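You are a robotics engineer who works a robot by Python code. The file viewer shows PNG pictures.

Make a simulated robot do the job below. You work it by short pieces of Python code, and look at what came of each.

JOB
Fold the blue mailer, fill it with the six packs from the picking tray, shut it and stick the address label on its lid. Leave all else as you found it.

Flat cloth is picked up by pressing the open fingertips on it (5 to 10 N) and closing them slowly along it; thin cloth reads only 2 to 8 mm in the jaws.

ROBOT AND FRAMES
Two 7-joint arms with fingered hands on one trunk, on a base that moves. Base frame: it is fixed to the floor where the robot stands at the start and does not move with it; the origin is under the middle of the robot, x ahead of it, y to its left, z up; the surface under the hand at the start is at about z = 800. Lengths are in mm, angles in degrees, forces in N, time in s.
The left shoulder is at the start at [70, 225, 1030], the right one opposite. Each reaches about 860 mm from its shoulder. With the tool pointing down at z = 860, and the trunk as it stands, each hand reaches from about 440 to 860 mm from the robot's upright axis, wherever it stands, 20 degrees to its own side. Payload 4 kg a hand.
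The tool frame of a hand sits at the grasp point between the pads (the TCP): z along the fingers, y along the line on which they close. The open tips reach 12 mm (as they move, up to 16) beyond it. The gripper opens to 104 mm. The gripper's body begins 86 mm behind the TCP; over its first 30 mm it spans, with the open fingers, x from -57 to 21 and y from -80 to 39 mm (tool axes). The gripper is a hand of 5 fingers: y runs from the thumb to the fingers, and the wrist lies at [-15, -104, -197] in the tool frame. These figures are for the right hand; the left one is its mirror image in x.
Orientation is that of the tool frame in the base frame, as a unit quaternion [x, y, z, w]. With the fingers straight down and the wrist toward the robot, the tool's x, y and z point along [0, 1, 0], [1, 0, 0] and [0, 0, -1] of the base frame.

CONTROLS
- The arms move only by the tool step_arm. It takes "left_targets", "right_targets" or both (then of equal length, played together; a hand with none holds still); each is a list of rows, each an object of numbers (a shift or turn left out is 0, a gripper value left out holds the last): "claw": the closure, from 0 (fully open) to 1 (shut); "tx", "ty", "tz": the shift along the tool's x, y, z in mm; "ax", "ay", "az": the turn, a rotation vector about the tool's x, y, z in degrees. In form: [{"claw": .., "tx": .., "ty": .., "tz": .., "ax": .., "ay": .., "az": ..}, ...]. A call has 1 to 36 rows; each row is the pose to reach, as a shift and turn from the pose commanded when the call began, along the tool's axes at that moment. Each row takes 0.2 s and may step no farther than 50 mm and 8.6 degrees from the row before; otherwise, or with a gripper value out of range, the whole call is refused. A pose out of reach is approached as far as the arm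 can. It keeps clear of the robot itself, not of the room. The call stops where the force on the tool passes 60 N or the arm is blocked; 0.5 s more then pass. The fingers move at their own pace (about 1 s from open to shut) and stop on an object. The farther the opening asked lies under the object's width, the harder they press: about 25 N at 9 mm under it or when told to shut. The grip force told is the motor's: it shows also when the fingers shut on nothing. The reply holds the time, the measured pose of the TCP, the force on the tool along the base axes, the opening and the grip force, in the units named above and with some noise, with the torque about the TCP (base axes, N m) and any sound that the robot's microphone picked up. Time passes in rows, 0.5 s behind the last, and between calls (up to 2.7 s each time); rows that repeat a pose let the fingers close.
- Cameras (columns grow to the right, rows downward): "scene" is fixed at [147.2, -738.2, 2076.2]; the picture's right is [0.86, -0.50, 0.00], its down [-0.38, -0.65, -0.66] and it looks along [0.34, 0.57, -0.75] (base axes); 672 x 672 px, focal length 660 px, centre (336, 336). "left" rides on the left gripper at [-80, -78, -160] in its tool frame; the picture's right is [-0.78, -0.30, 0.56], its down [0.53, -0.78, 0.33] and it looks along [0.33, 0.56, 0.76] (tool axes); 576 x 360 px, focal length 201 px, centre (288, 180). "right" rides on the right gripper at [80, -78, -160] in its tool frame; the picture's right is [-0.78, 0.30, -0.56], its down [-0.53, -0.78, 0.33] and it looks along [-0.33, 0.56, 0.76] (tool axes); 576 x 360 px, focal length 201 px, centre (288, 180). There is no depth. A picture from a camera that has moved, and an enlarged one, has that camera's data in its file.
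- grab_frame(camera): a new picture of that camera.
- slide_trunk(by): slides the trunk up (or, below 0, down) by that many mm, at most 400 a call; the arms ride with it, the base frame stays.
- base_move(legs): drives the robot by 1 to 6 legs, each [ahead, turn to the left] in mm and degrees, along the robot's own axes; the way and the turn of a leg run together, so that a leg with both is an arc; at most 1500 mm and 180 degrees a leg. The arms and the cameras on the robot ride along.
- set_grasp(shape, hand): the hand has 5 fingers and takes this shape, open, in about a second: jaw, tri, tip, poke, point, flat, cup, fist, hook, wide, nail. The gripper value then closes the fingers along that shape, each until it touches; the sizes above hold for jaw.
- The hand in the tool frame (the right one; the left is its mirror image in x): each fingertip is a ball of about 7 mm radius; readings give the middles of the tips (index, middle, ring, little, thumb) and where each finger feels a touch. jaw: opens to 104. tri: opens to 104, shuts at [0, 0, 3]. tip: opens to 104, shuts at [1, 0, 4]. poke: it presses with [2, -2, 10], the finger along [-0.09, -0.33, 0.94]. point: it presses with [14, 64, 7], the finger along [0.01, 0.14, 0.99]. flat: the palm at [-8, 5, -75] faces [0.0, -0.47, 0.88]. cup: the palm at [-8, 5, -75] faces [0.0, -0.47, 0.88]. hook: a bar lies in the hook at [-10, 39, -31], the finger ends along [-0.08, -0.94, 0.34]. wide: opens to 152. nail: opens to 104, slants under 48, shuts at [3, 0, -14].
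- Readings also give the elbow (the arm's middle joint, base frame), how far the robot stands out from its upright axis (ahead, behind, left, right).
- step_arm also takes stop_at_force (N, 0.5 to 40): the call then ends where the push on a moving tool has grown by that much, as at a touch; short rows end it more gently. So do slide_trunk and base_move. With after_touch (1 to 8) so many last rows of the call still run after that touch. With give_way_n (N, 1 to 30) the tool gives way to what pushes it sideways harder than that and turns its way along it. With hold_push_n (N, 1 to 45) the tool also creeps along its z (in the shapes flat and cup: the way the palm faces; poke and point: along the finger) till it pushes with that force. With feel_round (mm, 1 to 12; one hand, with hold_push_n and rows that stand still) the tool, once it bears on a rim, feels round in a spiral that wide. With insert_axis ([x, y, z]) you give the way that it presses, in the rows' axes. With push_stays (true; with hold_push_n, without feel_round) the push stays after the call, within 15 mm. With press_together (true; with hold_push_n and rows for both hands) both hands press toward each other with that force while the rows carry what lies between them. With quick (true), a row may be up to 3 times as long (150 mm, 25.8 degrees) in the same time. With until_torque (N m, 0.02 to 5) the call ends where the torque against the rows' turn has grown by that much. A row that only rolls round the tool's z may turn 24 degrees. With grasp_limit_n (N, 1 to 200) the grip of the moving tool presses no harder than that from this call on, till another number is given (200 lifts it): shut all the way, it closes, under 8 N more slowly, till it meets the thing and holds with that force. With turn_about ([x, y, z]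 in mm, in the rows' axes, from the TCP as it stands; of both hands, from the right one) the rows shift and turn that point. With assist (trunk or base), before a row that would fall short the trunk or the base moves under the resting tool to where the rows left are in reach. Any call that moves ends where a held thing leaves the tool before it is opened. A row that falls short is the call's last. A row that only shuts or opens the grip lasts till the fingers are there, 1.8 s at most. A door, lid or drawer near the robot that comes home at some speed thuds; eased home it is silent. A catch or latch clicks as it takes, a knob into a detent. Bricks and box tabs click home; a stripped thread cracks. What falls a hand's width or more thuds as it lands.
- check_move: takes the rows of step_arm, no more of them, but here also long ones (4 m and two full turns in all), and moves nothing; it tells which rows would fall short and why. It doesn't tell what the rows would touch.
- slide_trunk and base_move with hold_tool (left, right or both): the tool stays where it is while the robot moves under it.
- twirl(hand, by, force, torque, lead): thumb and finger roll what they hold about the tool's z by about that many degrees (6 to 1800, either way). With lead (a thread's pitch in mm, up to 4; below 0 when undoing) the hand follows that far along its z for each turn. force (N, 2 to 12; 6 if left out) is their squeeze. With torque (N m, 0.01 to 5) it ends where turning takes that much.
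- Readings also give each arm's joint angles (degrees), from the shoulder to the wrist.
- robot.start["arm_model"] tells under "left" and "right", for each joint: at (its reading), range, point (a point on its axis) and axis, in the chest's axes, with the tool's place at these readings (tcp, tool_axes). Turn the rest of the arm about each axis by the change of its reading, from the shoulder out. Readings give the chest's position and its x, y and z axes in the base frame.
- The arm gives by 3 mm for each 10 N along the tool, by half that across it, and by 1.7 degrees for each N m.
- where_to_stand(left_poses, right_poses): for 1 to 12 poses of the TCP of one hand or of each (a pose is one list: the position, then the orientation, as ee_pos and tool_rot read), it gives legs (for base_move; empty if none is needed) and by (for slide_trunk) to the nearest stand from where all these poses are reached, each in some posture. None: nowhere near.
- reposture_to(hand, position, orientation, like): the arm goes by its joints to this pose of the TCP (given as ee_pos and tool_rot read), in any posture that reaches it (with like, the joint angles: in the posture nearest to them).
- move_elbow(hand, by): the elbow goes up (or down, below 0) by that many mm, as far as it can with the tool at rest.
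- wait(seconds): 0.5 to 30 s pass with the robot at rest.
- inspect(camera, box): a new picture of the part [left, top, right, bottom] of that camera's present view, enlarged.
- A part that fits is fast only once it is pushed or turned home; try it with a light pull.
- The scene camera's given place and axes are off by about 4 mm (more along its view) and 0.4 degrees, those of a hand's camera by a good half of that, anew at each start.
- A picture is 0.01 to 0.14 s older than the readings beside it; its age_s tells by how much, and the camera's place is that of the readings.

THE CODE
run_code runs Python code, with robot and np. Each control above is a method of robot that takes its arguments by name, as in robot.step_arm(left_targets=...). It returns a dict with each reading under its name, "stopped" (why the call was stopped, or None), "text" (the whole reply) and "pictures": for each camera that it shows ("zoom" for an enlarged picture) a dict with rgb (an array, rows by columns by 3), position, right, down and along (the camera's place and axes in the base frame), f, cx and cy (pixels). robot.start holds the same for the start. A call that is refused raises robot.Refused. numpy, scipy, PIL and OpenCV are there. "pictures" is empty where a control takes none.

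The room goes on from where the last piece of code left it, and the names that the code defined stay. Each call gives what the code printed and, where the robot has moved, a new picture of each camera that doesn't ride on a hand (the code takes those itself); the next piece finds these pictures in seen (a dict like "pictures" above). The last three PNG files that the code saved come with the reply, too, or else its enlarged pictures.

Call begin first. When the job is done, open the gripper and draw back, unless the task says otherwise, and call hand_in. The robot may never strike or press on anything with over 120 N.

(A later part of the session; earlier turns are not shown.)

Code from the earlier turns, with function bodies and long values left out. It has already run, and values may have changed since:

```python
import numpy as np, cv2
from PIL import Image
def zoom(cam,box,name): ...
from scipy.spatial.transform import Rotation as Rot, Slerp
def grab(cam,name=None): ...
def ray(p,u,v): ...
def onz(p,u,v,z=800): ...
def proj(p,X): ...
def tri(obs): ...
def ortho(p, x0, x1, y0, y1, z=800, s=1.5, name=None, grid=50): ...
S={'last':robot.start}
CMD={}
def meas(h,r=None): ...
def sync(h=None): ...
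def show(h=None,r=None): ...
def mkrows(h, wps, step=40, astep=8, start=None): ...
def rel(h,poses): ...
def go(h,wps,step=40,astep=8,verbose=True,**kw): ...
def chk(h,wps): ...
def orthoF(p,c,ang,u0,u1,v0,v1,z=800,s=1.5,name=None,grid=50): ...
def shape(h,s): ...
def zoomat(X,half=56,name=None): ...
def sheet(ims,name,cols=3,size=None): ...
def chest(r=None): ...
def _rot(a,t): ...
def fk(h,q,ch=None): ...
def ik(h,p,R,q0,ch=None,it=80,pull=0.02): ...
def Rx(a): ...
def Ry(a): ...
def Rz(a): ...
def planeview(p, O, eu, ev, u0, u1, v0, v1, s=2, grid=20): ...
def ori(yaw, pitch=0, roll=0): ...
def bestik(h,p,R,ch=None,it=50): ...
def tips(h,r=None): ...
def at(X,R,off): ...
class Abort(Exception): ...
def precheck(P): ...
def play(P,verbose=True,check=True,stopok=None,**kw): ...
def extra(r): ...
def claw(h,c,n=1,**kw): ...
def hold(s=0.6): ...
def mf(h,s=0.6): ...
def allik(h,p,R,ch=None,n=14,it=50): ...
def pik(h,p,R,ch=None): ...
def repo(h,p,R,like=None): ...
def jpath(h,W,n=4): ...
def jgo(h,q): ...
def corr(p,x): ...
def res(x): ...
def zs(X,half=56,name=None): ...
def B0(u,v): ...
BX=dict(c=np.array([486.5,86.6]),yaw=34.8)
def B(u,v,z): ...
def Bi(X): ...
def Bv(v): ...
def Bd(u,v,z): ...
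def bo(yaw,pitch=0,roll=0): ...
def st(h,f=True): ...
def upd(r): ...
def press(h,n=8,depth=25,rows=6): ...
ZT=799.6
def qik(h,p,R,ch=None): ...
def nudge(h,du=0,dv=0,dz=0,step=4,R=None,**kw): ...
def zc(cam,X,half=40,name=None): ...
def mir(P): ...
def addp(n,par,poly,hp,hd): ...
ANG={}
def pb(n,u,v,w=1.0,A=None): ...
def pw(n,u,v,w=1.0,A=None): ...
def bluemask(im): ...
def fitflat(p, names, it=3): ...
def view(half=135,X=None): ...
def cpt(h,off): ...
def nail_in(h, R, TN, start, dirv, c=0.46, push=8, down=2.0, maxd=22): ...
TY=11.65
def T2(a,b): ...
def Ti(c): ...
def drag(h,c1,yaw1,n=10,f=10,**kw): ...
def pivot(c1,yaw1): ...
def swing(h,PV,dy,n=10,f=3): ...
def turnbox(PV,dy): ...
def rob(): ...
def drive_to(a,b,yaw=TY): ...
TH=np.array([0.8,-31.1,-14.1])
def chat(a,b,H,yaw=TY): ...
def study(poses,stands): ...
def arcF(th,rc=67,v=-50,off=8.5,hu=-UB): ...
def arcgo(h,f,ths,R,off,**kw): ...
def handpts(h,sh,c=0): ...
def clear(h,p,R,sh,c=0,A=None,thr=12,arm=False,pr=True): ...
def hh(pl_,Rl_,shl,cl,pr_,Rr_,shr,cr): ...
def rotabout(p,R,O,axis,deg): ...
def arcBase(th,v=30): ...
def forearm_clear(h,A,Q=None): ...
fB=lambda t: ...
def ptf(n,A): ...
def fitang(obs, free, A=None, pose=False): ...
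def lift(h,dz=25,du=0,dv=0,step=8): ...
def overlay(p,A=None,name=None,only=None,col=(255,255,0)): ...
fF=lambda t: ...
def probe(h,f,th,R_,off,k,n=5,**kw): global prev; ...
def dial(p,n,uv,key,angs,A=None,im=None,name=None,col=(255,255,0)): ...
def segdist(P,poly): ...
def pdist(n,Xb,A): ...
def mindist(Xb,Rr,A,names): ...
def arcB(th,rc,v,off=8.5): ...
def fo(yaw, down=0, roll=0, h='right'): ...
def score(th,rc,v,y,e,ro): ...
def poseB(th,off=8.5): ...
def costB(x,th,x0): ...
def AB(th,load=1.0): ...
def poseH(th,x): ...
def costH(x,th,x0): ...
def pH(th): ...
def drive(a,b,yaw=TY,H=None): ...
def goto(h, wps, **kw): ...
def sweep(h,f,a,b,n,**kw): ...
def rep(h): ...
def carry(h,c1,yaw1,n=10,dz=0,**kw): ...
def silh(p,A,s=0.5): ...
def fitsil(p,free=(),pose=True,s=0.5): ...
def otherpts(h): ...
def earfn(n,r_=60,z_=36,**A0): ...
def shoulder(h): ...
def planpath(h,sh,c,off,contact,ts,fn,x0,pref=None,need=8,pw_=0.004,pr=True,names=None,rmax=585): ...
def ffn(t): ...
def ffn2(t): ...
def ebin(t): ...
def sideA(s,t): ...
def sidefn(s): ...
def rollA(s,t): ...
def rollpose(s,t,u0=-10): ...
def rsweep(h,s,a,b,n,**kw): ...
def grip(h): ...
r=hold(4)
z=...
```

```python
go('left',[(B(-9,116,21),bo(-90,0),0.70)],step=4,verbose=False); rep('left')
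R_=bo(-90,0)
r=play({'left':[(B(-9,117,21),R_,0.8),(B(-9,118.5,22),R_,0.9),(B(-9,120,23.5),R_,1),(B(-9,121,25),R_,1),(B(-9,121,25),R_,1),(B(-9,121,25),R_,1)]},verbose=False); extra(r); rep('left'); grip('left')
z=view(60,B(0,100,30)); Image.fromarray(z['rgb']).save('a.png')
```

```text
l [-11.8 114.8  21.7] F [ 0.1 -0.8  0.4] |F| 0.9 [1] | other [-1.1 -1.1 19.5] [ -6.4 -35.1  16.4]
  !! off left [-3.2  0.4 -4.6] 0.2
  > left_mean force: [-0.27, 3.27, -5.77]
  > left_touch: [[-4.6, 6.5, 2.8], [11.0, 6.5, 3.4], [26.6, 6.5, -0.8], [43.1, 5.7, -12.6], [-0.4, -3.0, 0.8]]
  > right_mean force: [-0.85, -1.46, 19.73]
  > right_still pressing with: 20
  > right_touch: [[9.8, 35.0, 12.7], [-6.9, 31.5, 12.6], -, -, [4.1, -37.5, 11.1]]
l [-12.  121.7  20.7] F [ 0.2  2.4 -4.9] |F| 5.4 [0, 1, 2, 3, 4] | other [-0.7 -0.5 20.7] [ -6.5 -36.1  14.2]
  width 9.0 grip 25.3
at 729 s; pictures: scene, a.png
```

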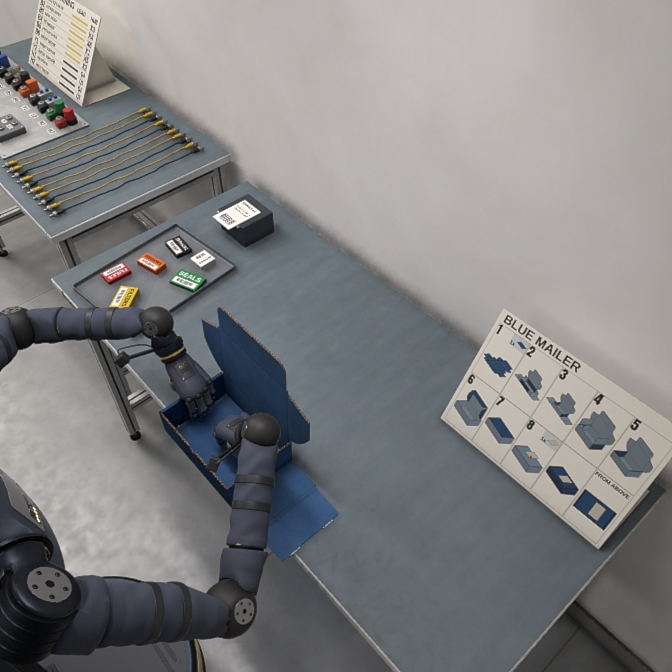

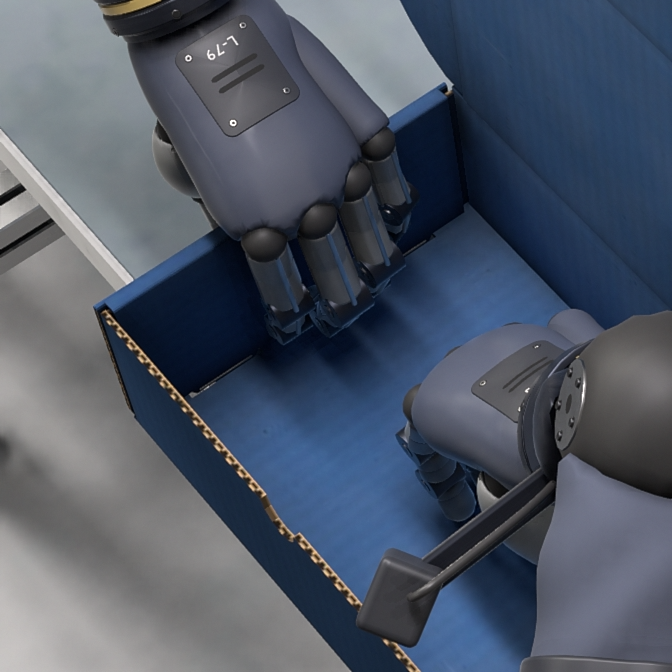

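```python
KNOWN=set()
def sounds(r):
    for l in r['text'].split('\n'):
        if not l.startswith(('left_','right_','clock','trunk','robot x','stands','chest')) and 'joints allow' not in l and l.strip(): print('  >>',l)
r=nudge('left',dz=-7,step=2); sounds(r); rep('left'); grip('left')
r=hold(6); sounds(r)
r=nudge('left',dz=3); sounds(r)
r=claw('left',0.6,5,stopok=True); sounds(r); rep('left'); sync('left')
lift('left',90,step=20); 
z=view(45,B(0,110,25)); Image.fromarray(z['rgb']).save('a.png'); zc('left',B(-20,115,0),90,'b.png');
```

```text
> heard: click, click
  >> heard: click, click
l [-11.7 121.4  20.1] F [-3.5  4.   2.2] |F| 5.8 [0, 1, 2, 3, 4] | other [ 1.5  0.  18.9] [ -6.1 -35.7  13.9]
  width 8.5 grip 24.8
  > heard: click, click
  >> heard: click, click
l [-11.1 121.4  20.3] F [-0.   0.  -0.1] |F| 0.1 [] | other [-0.6  0.3 19.7] [ -6.3 -35.2  15.1]
at 742 s; pictures: scene, a.png, b.png
```

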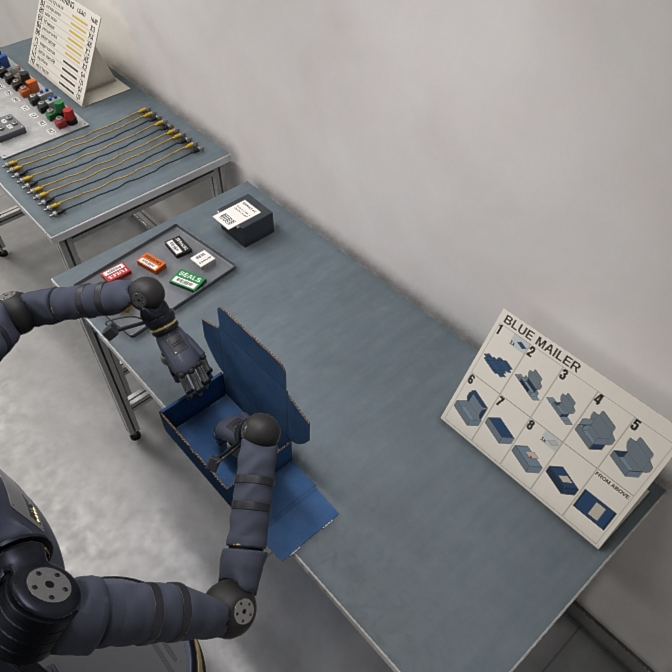

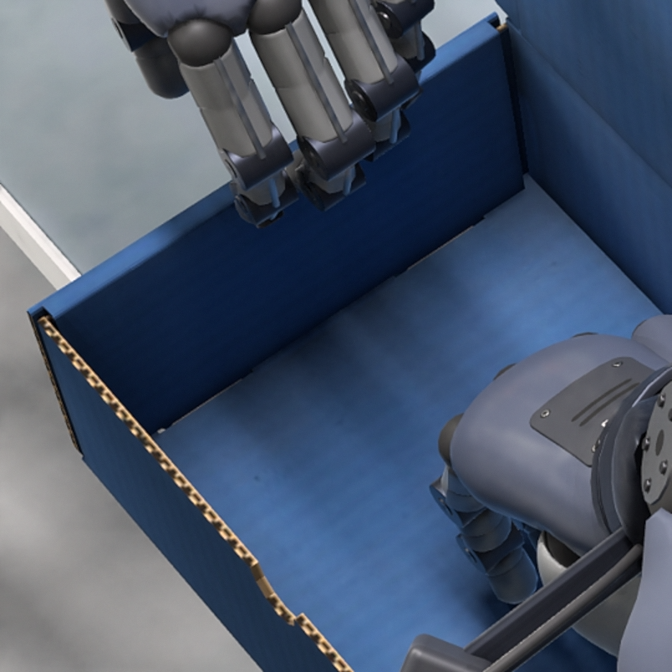

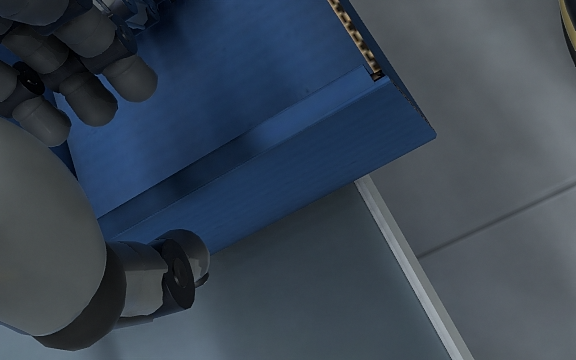

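```python
ANG.update(Sl=90,Rl=90,Il=90,EFl=90,EBl=90)
goto('left',[(B(-10,140,160),bo(-90),0.5)])
lift('right',40); goto('right',[(B(-10,-70,150),bo(85)),(B(-50,-330,130),bo(78,30))]); shape('right','nail'); claw('right',0.55,4)
goto('left',[(B(-5,38,120),bo(-90),0.5),(B(-5,38,24),bo(-90))]); press('left',22)
z=view(130,B(30,-40,60)); fitsil(z,['B']); fitflat(z,['Ir','Sr'],it=2); print(Ti(BX['c']))
pS=planpath('right','nail',0.55,TH,['thbD'],[-2,10,30,50,70,91,115,140],sidefn('r'),[78,32,0],need=6)
overlay(z,name='a.png');
```

```text
!! off right [  0.5  -2.9 -10.6] 0.4
L tcp [-4.4 37.  15.8] idx [-10.4   4.3  11.8] mid [ 6.2  4.5 12.1] thb [-4.9 72.  13.3] F [-1.1  2.1 23.3] touch [[-9.5, 34.9, 11.5], [7.3, 31.1, 12.5], None, None, [-3.0, -38.9, 11.7]]
fit [339.5  60.1] 11.25 table [49.7 -9.7] {'B': 88.1} 1883
box [338.3  56.7] 11.6 n 27 res 0.13
[ 47.8 -12.8]
-2 [80.  37.3  1.6] min thbP 5.7 contact -0.5 hand 194 [10, 38, -4, 86, 111, -84, -81] 494
10 [79.7 35.4  1.2] min thbP 9.4 contact -0.5 hand 192 [11, 41, -3, 93, 112, -82, -74] 469
30 [78.8 34.   0.4] min ringM 13.5 contact -0.5 hand 177 [15, 42, -4, 104, 109, -78, -61] 428
50 [78.6 33.6  0.7] min midM 12.3 contact -0.5 hand 154 [20, 41, -8, 109, 106, -75, -51] 405
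70 [78.  32.7  0.8] min midM 12.3 contact -0.5 hand 126 [26, 39, -15, 113, 100, -71, -42] 386
91 [78.  32.7  0.8] min thbP 14.5 contact -0.5 hand 93 [30, 34, -22, 115, 93, -67, -36] 378
115 [78.  32.7  0.8] min thbP 7.9 contact -0.5 hand 70 [30, 32, -25, 115, 89, -65, -36] 380
140 [78.9 15.4  0.4] min thbP 5.5 contact -0.5 hand 32 [42, 33, -41, 113, 79, -70, -24] 387
at 758 s; pictures: scene, a.png
```

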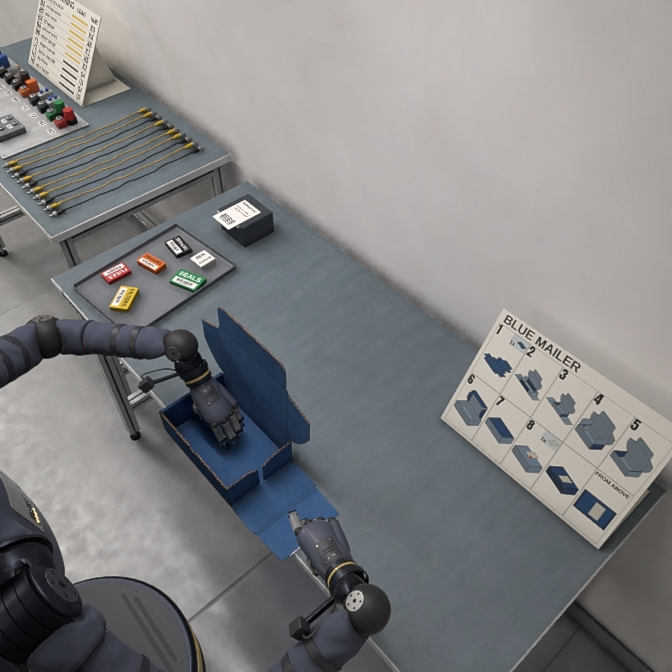

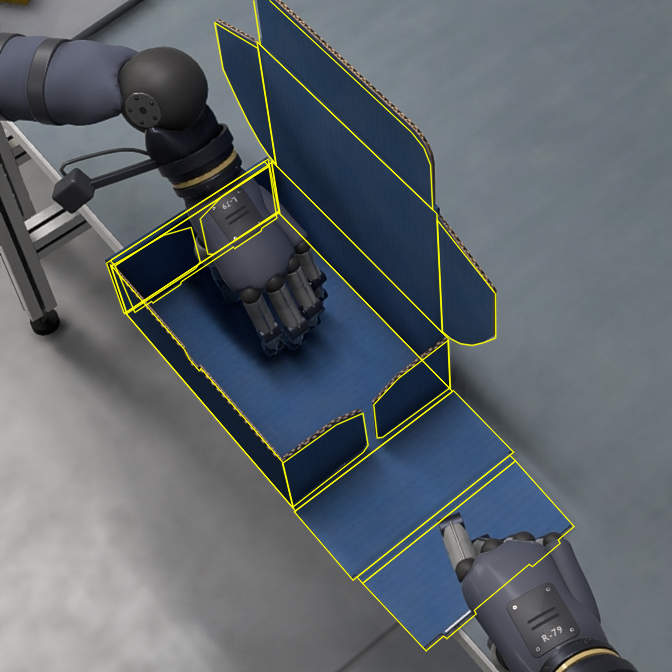

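```python
BX['c']=np.array([338.7,58.6]); BX['yaw']=11.4
p0,R0,_=pS(-2); d=Bd(0.2,0.98,0)
goto('right',[(p0-d*45+[0,0,40],R0),(p0-d*40,R0)]); st('right'); print('elbow',Bi(S['last']['right_elbow']),Ti(S['last']['right_elbow']))
r=go('right',[(p0,R0)],step=10,verbose=False,stop_at_force=3); st('right')
if not r['stopped']:
    sweep('right',pS,-2,20,6); rep('right')
    sweep('right',pS,20,50,8); rep('right')
    sweep('right',pS,50,72,5); rep('right')
    sweep('right',pS,72,91,5); rep('right')
z=view(90,B(0,-100,80)); overlay(z,sideA('r',91),'a.png',only=['Sr','Ir']); grab('left','b.png');
```

```text
R tcp [ -69.3 -280.9   -5.6] idx [ -67.1 -265.9   24.4] mid [ -64.9 -313.8   29.3] thb [ -75.8 -314.4  -12.9] F [-0.3  0.1  0.1] touch None
elbow [-386.5 -425.6   68. ] [-339.8 -434.9]
R tcp [ -62.5 -242.3   -5.5] idx [ -60.4 -227.2   24.5] mid [ -58.2 -275.1   29.4] thb [ -69.  -275.7  -12.8] F [-0.2 -0.3  0.2] touch None
r [ -61.6 -231.6   67.7] F [ 0.1 -0.3 -1.2] |F| 1.3 [4] | other [ 0.   2.  22.1] [-5.2 35.7 15.2]
r [ -58.5 -172.   133.2] F [-0.  -0.9  0.1] |F| 0.9 [4] | other [-0.7  1.6 23.5] [-4.8 35.4 15.3]
r [ -56.6 -118.4  152.4] F [ 0.1 -1.   0. ] |F| 1.0 [4] | other [-1.  -1.2 22.2] [-4.4 34.2 14.9]
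r [-54.8 -70.4 154. ] F [ 0.1 -1.6  0.2] |F| 1.6 [4] | other [-0.2 -0.7 22.4] [-4.1 34.4 15.1]
at 773 s; pictures: scene, a.png, b.png
```

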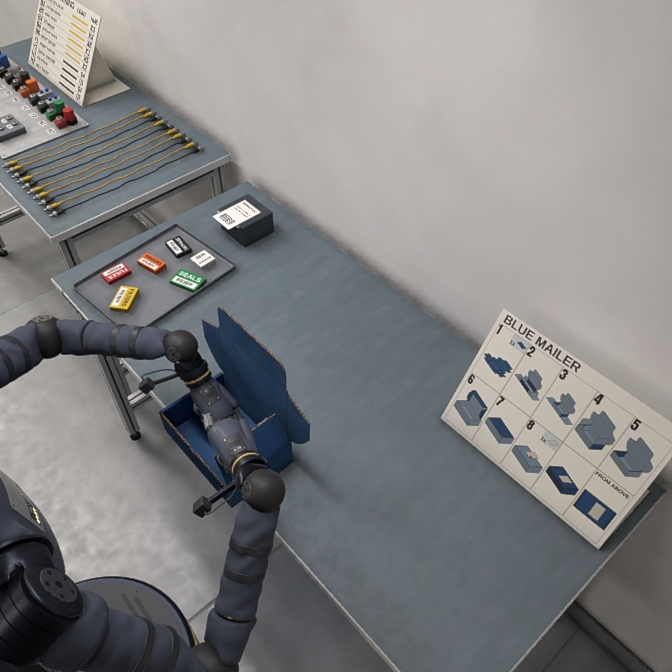

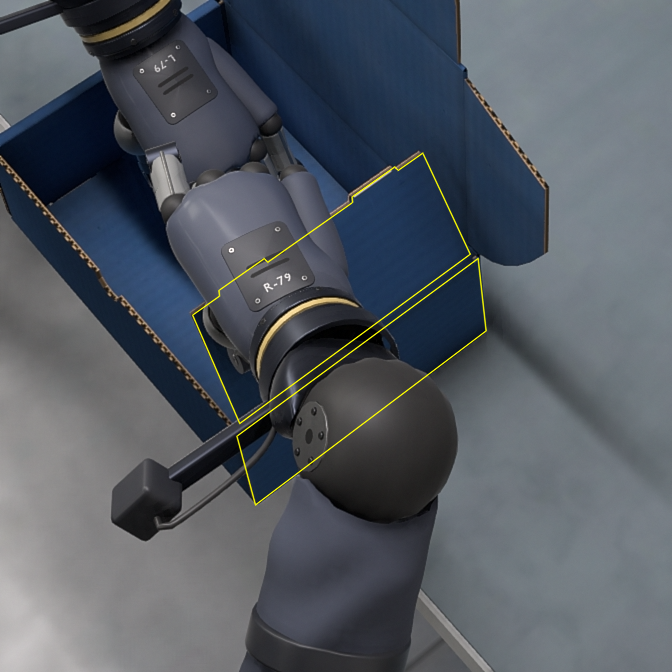

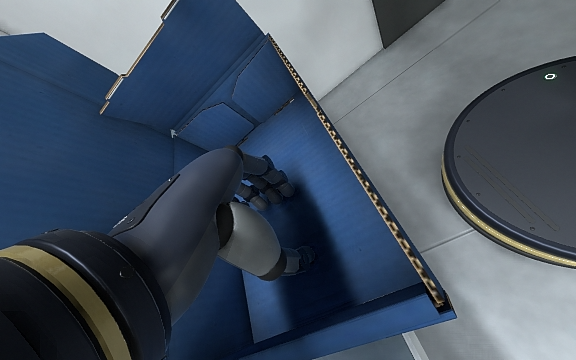

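```python
sweep('right',pS,91,115,5); rep('right')
sweep('right',pS,115,138,5); rep('right'); hold(9)
sweep('right',pS,138,50,18); rep('right')
sync('right'); goto('right',[(CMD['right'][0]+Bd(0,-50,20),None),(B(-10,-250,190),bo(90,30))])
shape('right','jaw')
ANG.update(Sr=68,Rr=22,Ir=24)
a=overlay(view(90,B(0,-110,70)),only=['Sr','Ir'])
p,R_,c,A=rollpose('r',20)
goto('right',[(p+Bd(0,-20,20),R_,c),(p,R_,c)]); claw('right',c,2); rep('right')
rsweep('right','r',20,70,12); rep('right')
rsweep('right','r',70,110,8); rep('right')
rsweep('right','r',110,152,10); rep('right'); grip('right')
b=overlay(view(90,B(0,-110,70)),rollA('r',152),only=['Sr','Ir']); sheet([a,b],'a.png',2); zc('left',B(0,-100,30),110,'b.png');
```

```text
r [-55.9 -47.7 139. ] F [-0.  -0.6  1.4] |F| 1.5 [4] | other [ 0.9  1.3 23.1] [-3.4 35.2 14.1]
r [-55.3 -34.1 107.8] F [-0.2  0.2  1.9] |F| 1.9 [4] | other [-0.4  0.8 22.2] [-3.5 34.9 14.2]
r [ -56.4 -173.   132.6] F [ 0.2  0.2 -0.2] |F| 0.3 [] | other [-0.3 -0.9 21.4] [-4.3 33.5 15.3]
r [  -8.7 -217.7  114.2] F [0.2 0.  0.2] |F| 0.3 [] | other [ 0.1  0.4 22.9] [-3.3 35.6 15.5]
r [  -8.1 -109.8   96.3] F [-0.2 -0.8  0.7] |F| 1.1 [1] | other [ 0.2  0.6 22.1] [-3.5 35.4 15.3]
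  !! off right [ 3.  -3.9  3.5] 0.5
r [  -8.4 -106.1   69. ] F [ 0.4 -1.8  3.1] |F| 3.6 [0, 2, 4] | other [ 0.6 -0.1 22. ] [-3.4 35.3 15.2]
r [  -8.2 -112.8   41.9] F [-0.3 -2.9  4.1] |F| 5.0 [0, 4] | other [ 0.7  0.2 22.4] [-3.9 34.7 14.9]
  width 33.8 grip 1.8
at 806 s; pictures: scene, a.png, b.png
```

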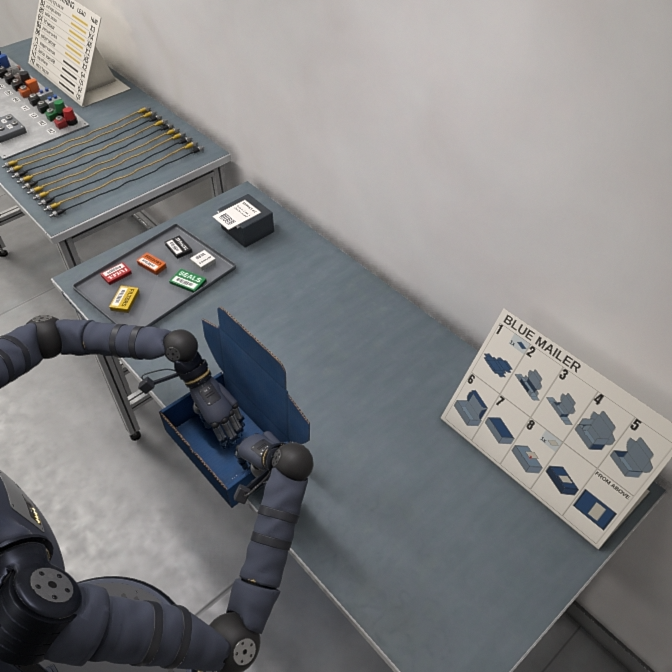

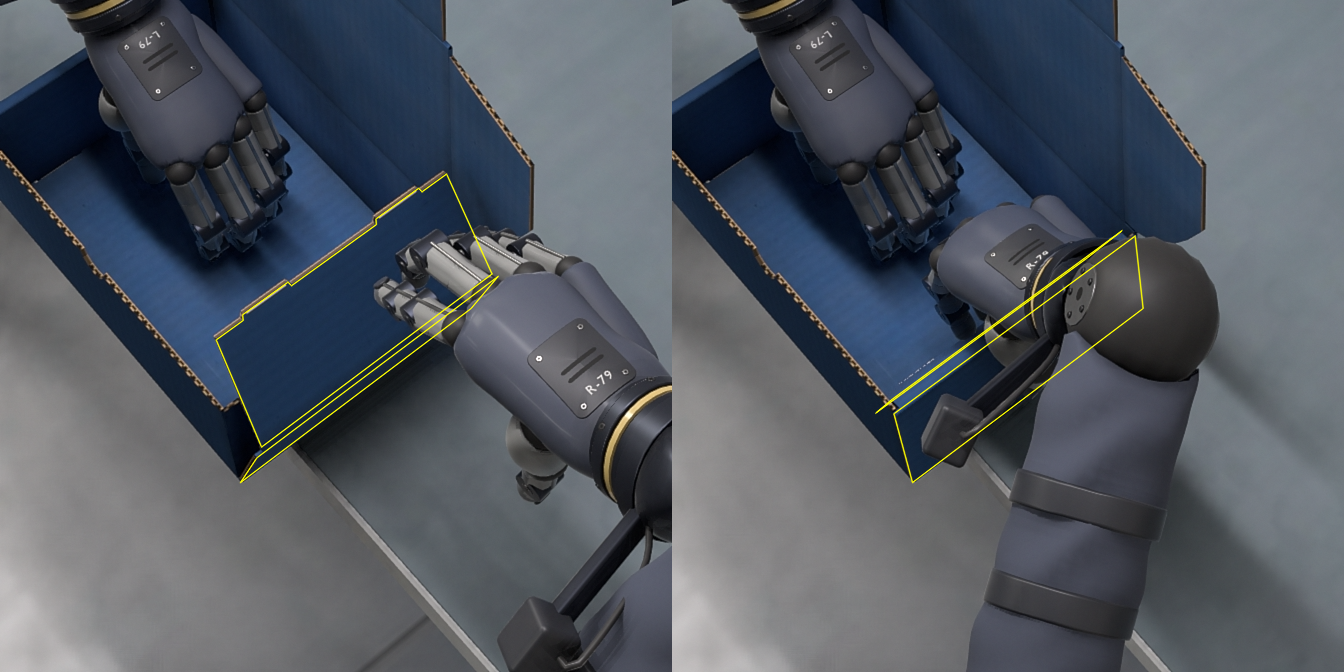

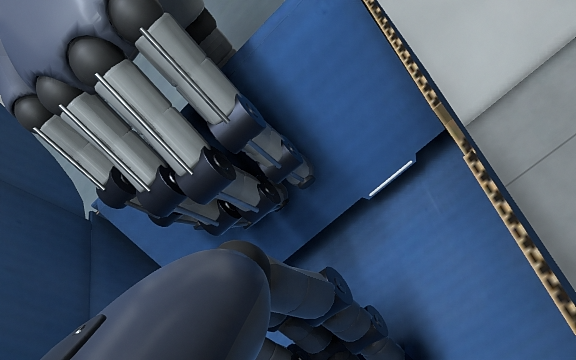

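```python
R_=bo(90,0)
go('right',[(B(-9,-115,32),bo(90,2),0.69),(B(-9,-117,21),R_,0.70)],step=4,verbose=False); rep('right')
r=play({'right':[(B(-9,-118,21),R_,0.8),(B(-9,-119.5,22),R_,0.9),(B(-9,-121,23.5),R_,1),(B(-9,-122,25),R_,1),(B(-9,-122,25),R_,1),(B(-9,-122,25),R_,1)]},verbose=False); rep('right'); grip('right')
if S['last']['right_gripper_width']<10.5:
    r=nudge('right',dz=-7,step=2); rep('right'); grip('right')
    r=hold(6); sounds(r)
    r=nudge('right',dz=3)
    r=claw('right',0.6,5,stopok=True); rep('right'); sync('right')
    lift('right',95,step=20)
zc('left',B(0,-115,20),100,'b.png');
```

```text
r [  -6.7 -117.    24.3] F [0.2 4.2 5.1] |F| 6.6 [0, 1, 2] | other [ 0.7 -0.6 21.1] [-4.2 34.5 14.6]
  !! off right [ 1.9 -4.6 -2. ] 0.6
r [  -8.1 -127.    23.1] F [ 0.9 -3.7 -6.4] |F| 7.4 [0, 1, 2, 3, 4] | other [-0.1  1.6 22.2] [-4.3 35.2 15.9]
  width 10.1 grip 24.9
  !! off right [ 2.1 -4.2  5.3] 0.2
r [  -7.8 -126.6   23.3] F [-0.9 -4.6  4.1] |F| 6.2 [0, 1, 2, 3, 4] | other [ 0.1  1.1 22. ] [-3.9 35.6 14.5]
  width 10.0 grip 24.9
  > heard: click, click
r [  -6.5 -124.2   22.7] F [-0.1  0.  -0.1] |F| 0.2 [] | other [ 0.3  0.5 22. ] [-3.5 36.2 14.4]
at 824 s; pictures: scene, b.png
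```

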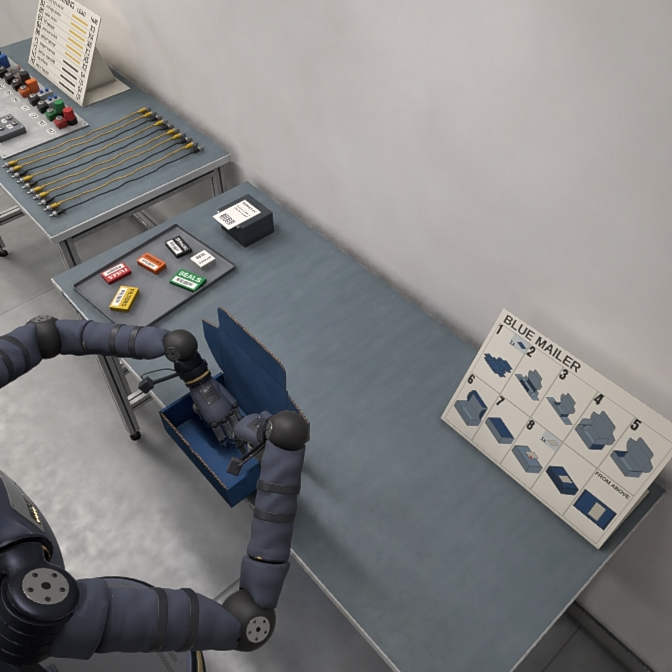

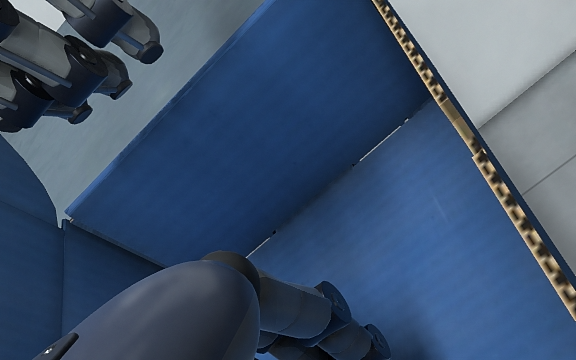

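```python
ANG.update(Sr=90,Rr=90,Ir=90,EFr=90,EBr=90,F=90)
goto('right',[(B(-20,-260,170),bo(80),0.55)])
lift('left',40); goto('left',[(B(-10,60,130),bo(-90)),(B(-10,230,170),bo(-90),0.55)])
z=view(120,B(30,0,90)); fitsil(z,['B']); overlay(z,name='a.png',only=['F','Sl','Sr','L','T','Wl','Wr'])
```

```text
!! off left [ -1.5   0.4 -12.4] 0.3
fit [339.2  59.2] 11.08 table [ 49.1 -10.5] {'B': 88.1} 900
at 829 s; pictures: scene, a.png
```

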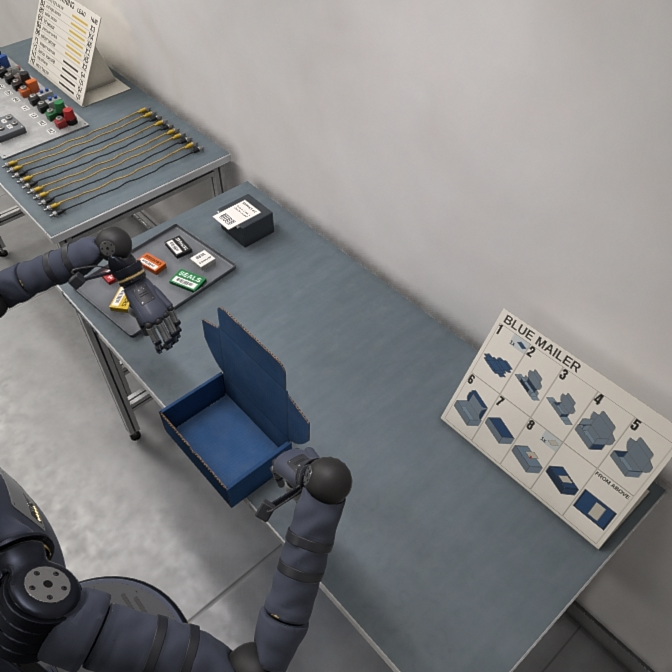

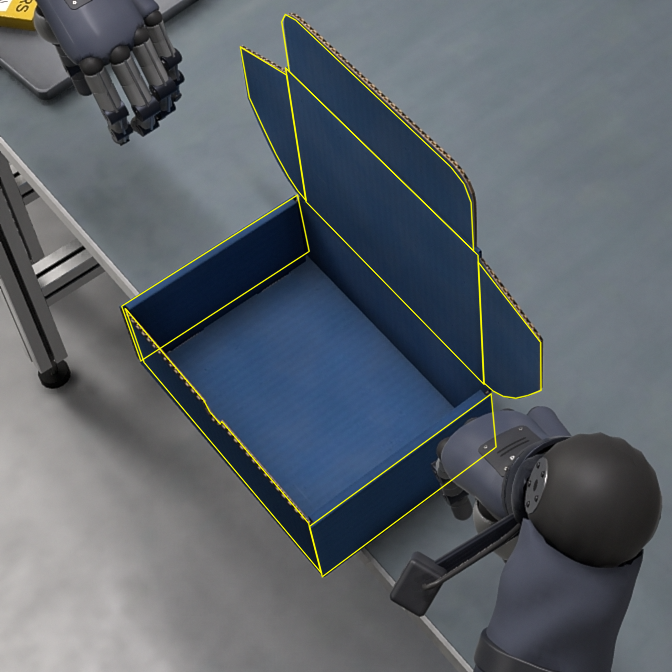

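```python
def go2(WL,WR,step=40,astep=8,**kw):
    # both hands, waypoint by waypoint, in step with each other
    PL=[];PR=[];sl=CMD['left'];sr=CMD['right']
    for wl,wr in zip(WL,WR):
        n=max(len(mkrows('left',[wl],step,astep,sl)),len(mkrows('right',[wr],step,astep,sr)))
        for w,s_,P in [(wl,sl,PL),(wr,sr,PR)]:
            p1=np.array(w[0],float) if w[0] is not None else s_[0]; R1=w[1] if len(w)>1 and w[1] is not None else s_[1]; rv=(s_[1].inv()*R1).as_rotvec()
            for i in range(1,n+1): P.append((s_[0]+(p1-s_[0])*i/n,s_[1]*Rot.from_rotvec(rv*i/n),w[2] if len(w)>2 else None))
        sl=PL[-1][:2];sr=PR[-1][:2]
    kw.setdefault('verbose',False); return play({'left':PL,'right':PR},**kw)
goto('left',[(B(-8,122.5,130),bo(-90),0.6)]); goto('right',[(B(-8,-122.5,130),bo(90),0.6)])
go2([(B(-8,122.5,55),None)],[(B(-8,-122.5,55),None)],step=20)
r=play({h:[(CMD[h][0],CMD[h][1],1)]*5 for h in ['left','right']},verbose=False,check=False,grasp_limit_n=8); show()
d=np.r_[T2(155,40)-BX['c'],0]
go2([(CMD['left'][0]+[0,0,2],None),(CMD['left'][0]+d+[0,0,2],None),(CMD['left'][0]+d,None)],[(CMD['right'][0]+[0,0,2],None),(CMD['right'][0]+d+[0,0,2],None),(CMD['right'][0]+d,None)],step=10); show()
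BX['c']=T2(155,40)
r=play({h:[(CMD[h][0],CMD[h][1],0.6)]*4 for h in ['left','right']},verbose=False,check=False,grasp_limit_n=200,stopok=True); sync()
go2([(B(-8,122.5,130),None),(B(-60,230,170),bo(-70))],[(B(-8,-122.5,130),None),(B(-90,-330,170),bo(50))],step=25,stopok=True)
z=view(120,B(30,0,90)); fitsil(z,['B']); overlay(z,name='a.png',only=['F','Sl','Sr','L','T','Wl','Wr'])
```

```text
L p [306.4 178.9 856.1] F [-0.1 -2.5  0.7] w 7.6 g 7.5 J [58, 46, -60, 98, 96, -72, -47]
R p [354.  -58.4 852.5] F [-1.1  2.1 -0.2] w 4.3 g 7.7 J [45, 29, -37, 95, 79, -90, -46]
L p [400.8 250.1 855.5] F [ 0.  -1.4  2.7] w 7.9 g 8.2 J [65, 35, -57, 66, 99, -82, -67]
R p [447.7  12.5 853. ] F [-0.7  2.7  2.6] w 4.1 g 7.9 J [59, 13, -41, 63, 76, -88, -58]
fit [431.8 132.1] 10.45 table [154.6  42.2] {'B': 88.1} 352
at 847 s; pictures: scene, a.png
```

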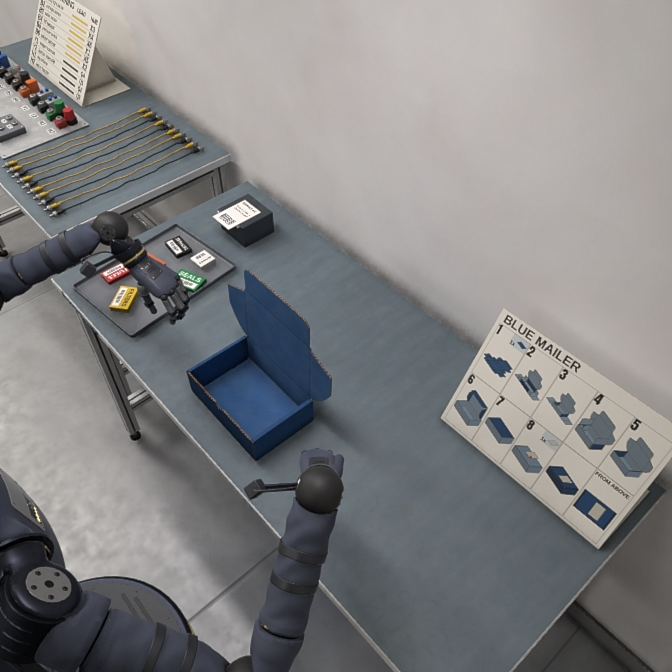

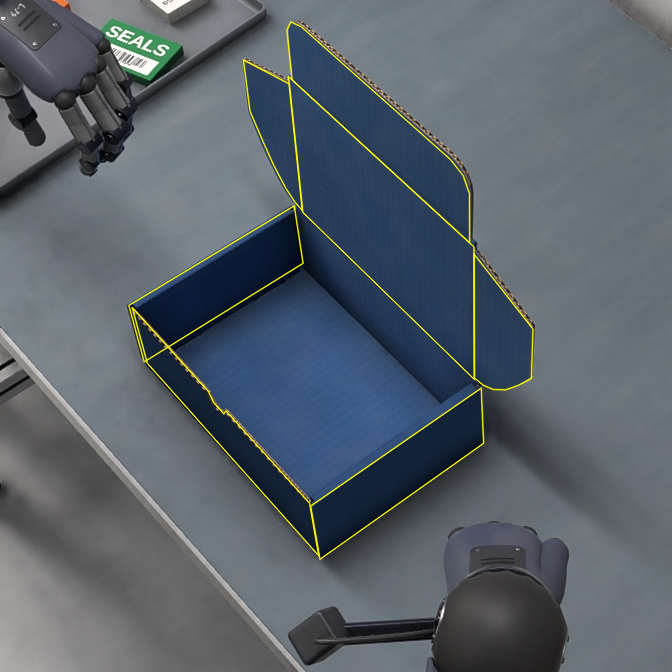

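```python
def RB(x,y,z):
    cp,cR=chest(); return np.r_[(cp+cR@np.array([x,y,0]))[:2],z]
def ro(yaw,pitch=0,roll=0): return ori(rob()[1]+yaw,pitch,roll)
def armpts():
    Xs=[];Rs=[]
    for h in ['right','left']:
        X,Rr=otherpts(h); o='left' if h=='right' else 'right'; e=np.array(S['last'][o+'_elbow']); s_=shoulder(o)
        Xs+=[X,np.array([e+(s_-e)*t for t in np.linspace(0,1,5)])]; Rs+=[Rr,np.full(5,58)]
    return np.vstack(Xs),np.concatenate(Rs)
def drivecheck(legs):
    X,Rr=armpts(); c,h=rob(); L=Rz(-h).apply(X-np.r_[c,0]); m=(1e9,); mb=1e9; c=c.copy()
    for d,t in legs:
        for i in range(12):
            h+=t/24; c=c+Rz(h).apply([d/12,0,0])[:2]; h+=t/24; Y=Rz(h).apply(L)+np.r_[c,0]; Yb=Bi(Y)
            for n in ['L','T','Wl','Wr','F','Sl','Sr']:
                dd=(pdist(n,Yb,ANG)-Rr).min()
                if dd<m[0]: m=(round(float(dd)),n,round(h))
    print('box clearance',m,'lowest',round(float((X[:,2]-Rr).min()-ZT)))
    return m[0]
def drive(a,b,yaw=TY,H=None):
    legs=drive_to(a,b,yaw)
    if drivecheck(legs)<40: raise Abort('drive too near')
    r=upd(robot.base_move(legs=legs)); sync()
    if r['stopped']: print(r['stopped'])
    if H: r=upd(robot.slide_trunk(by=float(H-S['last']['chest position'][2]))); sync()
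    print('stand',Ti(rob()[0]),rob()[1],S['last']['chest position'][2])
goto('right',[(RB(400,-330,990),ro(60,10))]); goto('left',[(RB(400,150,1000),ro(-60,10))])
zt=zs([420,680,810],90); Image.fromarray(zt['rgb']).save('a.png')
orthoF(zt,(0,0),TY,330,720,400,800,z=ZT+24,s=2.4,name='b.png',grid=50);
```

```text
at 850 s; pictures: scene, a.png, b.png
```

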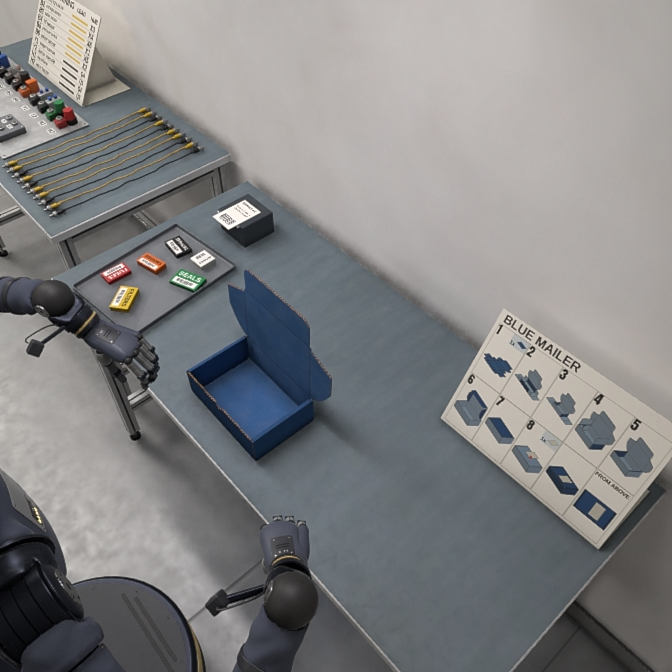

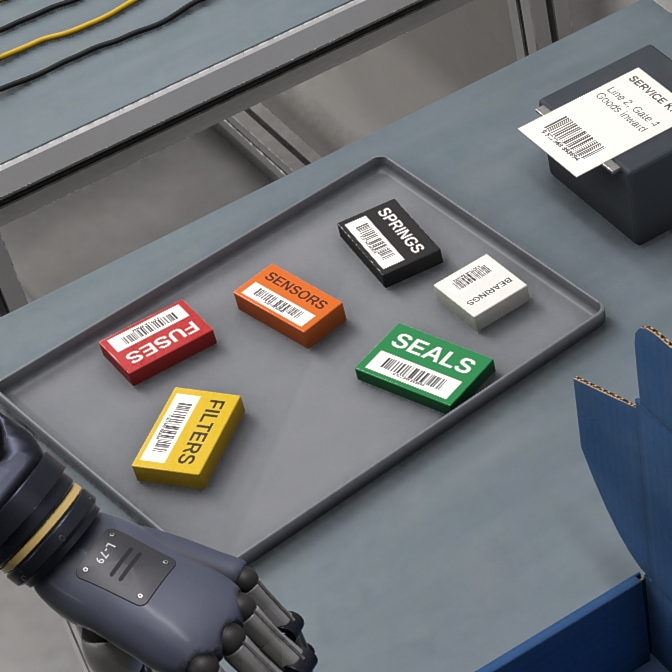

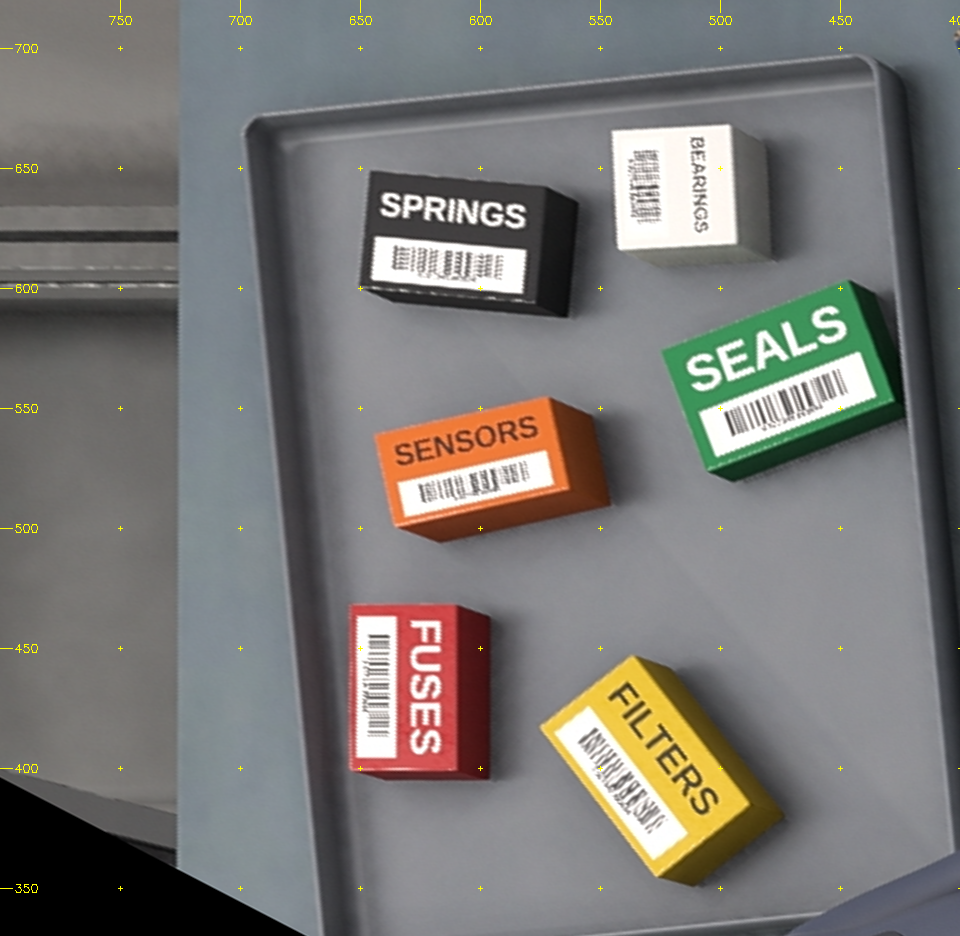

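```python
drive(-400,260,TY,1130)
def TW(a,b,z): return np.r_[T2(a,b),ZT+z]
def to(yaw,pitch=0,roll=0): return ori(TY+yaw,pitch,roll)
goto('left',[(TW(130,720,190),to(-20,0),0.3)]); show('left')
p1=grab('left'); 
z1=zc('left',TW(230,560,10),130,'a.png')
```

```text
box clearance (40, 'Sl', 89) lowest 119
stand [-395.   258.3] 10.5 1129.1
L p [271.7 790.3 987.6] F [-0.6 -0.1  0.2] w 70.6 g 0.0 J [59, 84, -47, 95, 94, -66, -10]
at 862 s; pictures: scene, a.png
```

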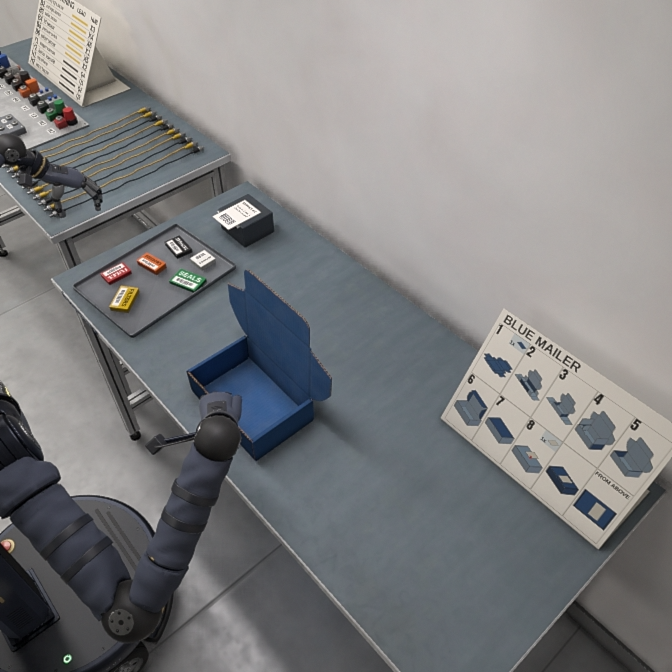

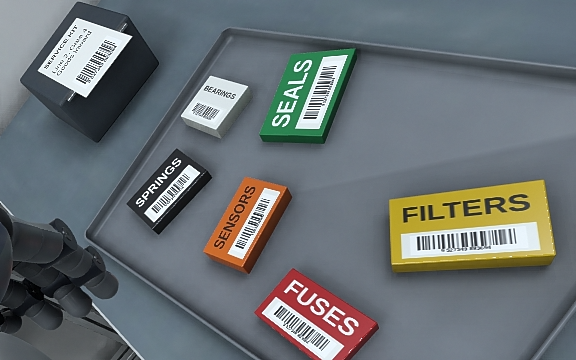

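```python
OS={'SEALS':[(662,351),(850,280),(896,401),(708,471)],'FILTERS':[(632,656),(748,818),(659,880),(541,725)],'FUSES':[(457,604),(457,769),(349,770),(349,605)],
'SENSORS':[(375,435),(553,398),(572,489),(395,527)],'SPRINGS':[(371,172),(547,186),(538,301),(362,288)],'BEARINGS':[(730,125),(736,245),(617,250),(612,130)]}
OL={'SEALS':[(260,135),(292,53),(354,48),(323,138)],'FILTERS':[(389,199),(545,180),(556,255),(391,263)],'FUSES':[(292,268),(378,322)],
'SENSORS':[(203,250),(244,177),(287,186),(244,267)],'SPRINGS':[(126,203),(177,149),(205,170),(153,228)],'BEARINGS':[(210,76),(248,86),(217,130),(180,116)]}
PK={}
for n in OS:
    uv=[proj(zt,np.r_[Rz(TY).apply([720-py/2.4,800-px/2.4,0])[:2],ZT+24]) for px,py in OS[n]]
    T=[tri([(zt,*a),(z1,*b)]) for a,b in zip(uv,OL[n])]; h=np.mean([t[0][2] for t in T])
    C=np.array([onz(zt,*a,z=h) for a in uv]); e1=(C[1]-C[0]+C[2]-C[3])/2; e2=(C[0]-C[3]+C[1]-C[2])/2
    PK[n]=dict(c=C.mean(0),L=np.linalg.norm(e1),W=np.linalg.norm(e2),yaw=np.degrees(np.arctan2(e2[1],e2[0])))
    print(n,'top',np.round([t[0][2]-ZT for t in T],1),'miss',[float(t[1][0]) for t in T],'ab',Ti(C.mean(0)),'size',round(PK[n]['L']),round(PK[n]['W']),'yaw(table)',round(PK[n]['yaw']-TY))
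print('floor',tri([(zt,*proj(zt,np.r_[Rz(TY).apply([720-816/2.4,800-782/2.4,0])[:2],ZT+24])),(z1,549,265)])[0][2]-ZT)
```

```text
SEALS top [12.2 13.2 12.5 11.4] miss [0.9, 0.5, 0.0, 1.6] ab [273.9 487. ] size 84 54 yaw(table) 21
FILTERS top [18.1 17.9 17.1 17.8] miss [0.2, 1.9, 0.1, 0.6] ab [106.4 537.8] size 83 47 yaw(table) -54
FUSES top [14.9 15.9] miss [0.5, 0.8] ab [141.9 641.7] size 69 45 yaw(table) -89
SENSORS top [19.7 17.5 18.7 19.3] miss [0.1, 0.2, 0.2, 1.1] ab [234.7 608.4] size 76 39 yaw(table) 12
SPRINGS top [14.9 13.6 13.8 14.7] miss [0.3, 0.9, 0.2, 0.2] ab [331.3 621.4] size 74 49 yaw(table) -4
BEARINGS top [16.3 17.  16.8 16.5] miss [0.5, 0.2, 1.0, 0.4] ab [350.8 526.8] size 50 50 yaw(table) -88
floor -22.338661297271642
at 862 s; pictures: none, as the robot has not moved
```

```python
goto('right',[(RB(300,-440,980),ro(50,10))])
FLOOR=ZT+2
def pkpose(n,flip=0):
    k=PK[n]; R_=ori(k['yaw']+flip); return np.r_[k['c'][:2],FLOOR+13]-R_.apply([2,0,0]),R_
def pkclear(n,flip,c):
    p,R_=pkpose(n,flip); P,Rr,N=handpts('left','jaw',c); X=p+R_.apply(P); o=[]
    for m,k in PK.items():
        if m==n: continue
        L=Rz(-k['yaw']).apply(X-k['c']); d=np.linalg.norm(np.maximum(np.c_[np.abs(L[:,0])-k['W']/2,np.abs(L[:,1])-k['L']/2,L[:,2]],0),axis=1)-Rr
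        if d.min()<15: o.append((m,N[d.argmin()],round(float(d.min()))))
    return o
for n,fl in [('SEALS',0),('SPRINGS',0),('SENSORS',0),('FILTERS',0),('FUSES',0),('BEARINGS',0),('BEARINGS',90)]:
    c=1-(PK[n]['W']+18)/104; print(n,fl,qik('left',*pkpose(n,fl)),pkclear(n,fl,c))
for v in [-48,45]:
    print(qik('left',B(-3,v,15),bo(0)),qik('left',B(-3,v,130),bo(0)),end=' '); clear('left',B(-3,v,15),bo(0),'jaw',0.33,thr=20,arm=True)
```

```text
SEALS 0 ([61, 36, -65, 83, 33, -77, 66], np.float64(0.0)) [('BEARINGS', 'idxM', 2)]
SPRINGS 0 ([62, 41, -56, 56, 60, -54, 7], np.float64(0.0)) []
SENSORS 0 ([54, 56, -59, 90, 44, -63, 49], np.float64(0.0)) []
FILTERS 0 ([44, 70, -55, 105, 90, -51, -28], np.float64(0.0)) []
FUSES 0 ([54, 59, -53, 67, 109, -85, -88], np.float64(0.0)) [('FILTERS', 'idxM', 11)]
BEARINGS 0 ([79, 15, -55, 3, 93, -87, -103], np.float64(65.3)) [('SPRINGS', 'thbD', 7)]
BEARINGS 90 ([64, 31, -59, 58, 47, -58, 28], np.float64(0.0)) [('SEALS', 'thbD', 11)]
([69, -22, -85, 47, 31, -79, 78], np.float64(76.7)) ([87, -22, -85, 52, 48, -85, 78], np.float64(54.7)) [('base', 'idxD', 1.9), ('table', 'idxD', 3.9)]
([66, -8, -82, 73, 28, -86, 79], np.float64(0.0)) ([85, -7, -85, 77, 47, -90, 82], np.float64(0.0)) [('base', 'idxD', 1.9), ('table', 'idxD', 3.9)]
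at 864 s; pictures: scene
```

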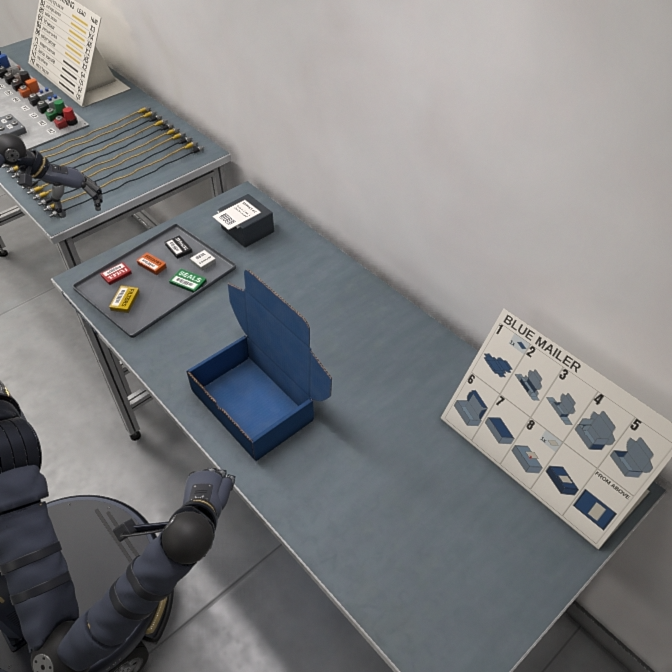

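```python
poses=[('left',)+pkpose(n,fl) for n,fl in [('SEALS',0),('SPRINGS',0),('SENSORS',0),('FILTERS',0),('FUSES',0),('BEARINGS',90)]]+[('left',B(-3,-48,15),bo(0)),('left',B(-3,-48,130),bo(0))]
study(poses,[(-395,258,1130,-3),(-395,258,1130,-10),(-380,150,1110,TY),(-350,150,1130,5)])
```

```text
(-395, 258, 1130, -3) [43, 68, 43, 31, 37, 64, 15, 16]
(-395, 258, 1130, -10) [42, 68, 39, 28, 26, 63, 25, 22]
(-380, 150, 1110, 11.65) [50, 41, 60, 47, 24, 52, 16, 17]
(-350, 150, 1130, 5) [46, 60, 49, 39, 29, 65, 23, 23]
at 864 s; pictures: none, as the robot has not moved
```

```python
legs=[[0,float(-7-rob()[1])]]; drivecheck(legs); r=upd(robot.base_move(legs=legs)); sync()
def pick(n,flip=0,f=10):
    p,R_=pkpose(n,flip); c=1-(PK[n]['W']+18)/104
    goto('left',[(p+[0,0,90],R_,c)]); goto('left',[(p+[0,0,22],R_,c)])
    r=go('left',[(p-[0,0,8],R_)],step=2,stop_at_force=2,verbose=False); zt_=meas('left')[0][2]-ZT
    nudge('left',dz=0.8)
    claw('left',1,6,grasp_limit_n=f); w0=S['last']['left_gripper_width']; zg=meas('left')[0][2]-ZT
    go('left',[(CMD['left'][0]+[0,0,25],None)],step=6,verbose=False,check=False)
    print(n,'touch z',round(zt_,1),'width',w0,S['last']['left_gripper_width'],'grip',S['last']['left_gripper_force'],'Fz',mf('left')[2],S['last'].get('left_touch'))
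    if abs(S['last']['left_gripper_width']-PK[n]['W'])>6: raise Abort('grip')
    return zg
zg=pick('FILTERS')
zc('left',meas('left')[0],110,'a.png');
```

```text
box clearance (205, 'Sr', 9) lowest 98
FILTERS touch z 16.0 width 44.2 43.9 grip 9.9 Fz -0.27 [[-5.1, 24.6, 4.3], [10.6, 23.9, 3.8], [28.0, 23.2, 0.0], None, [-0.2, -26.0, 3.3]]
at 878 s; pictures: scene, a.png
```

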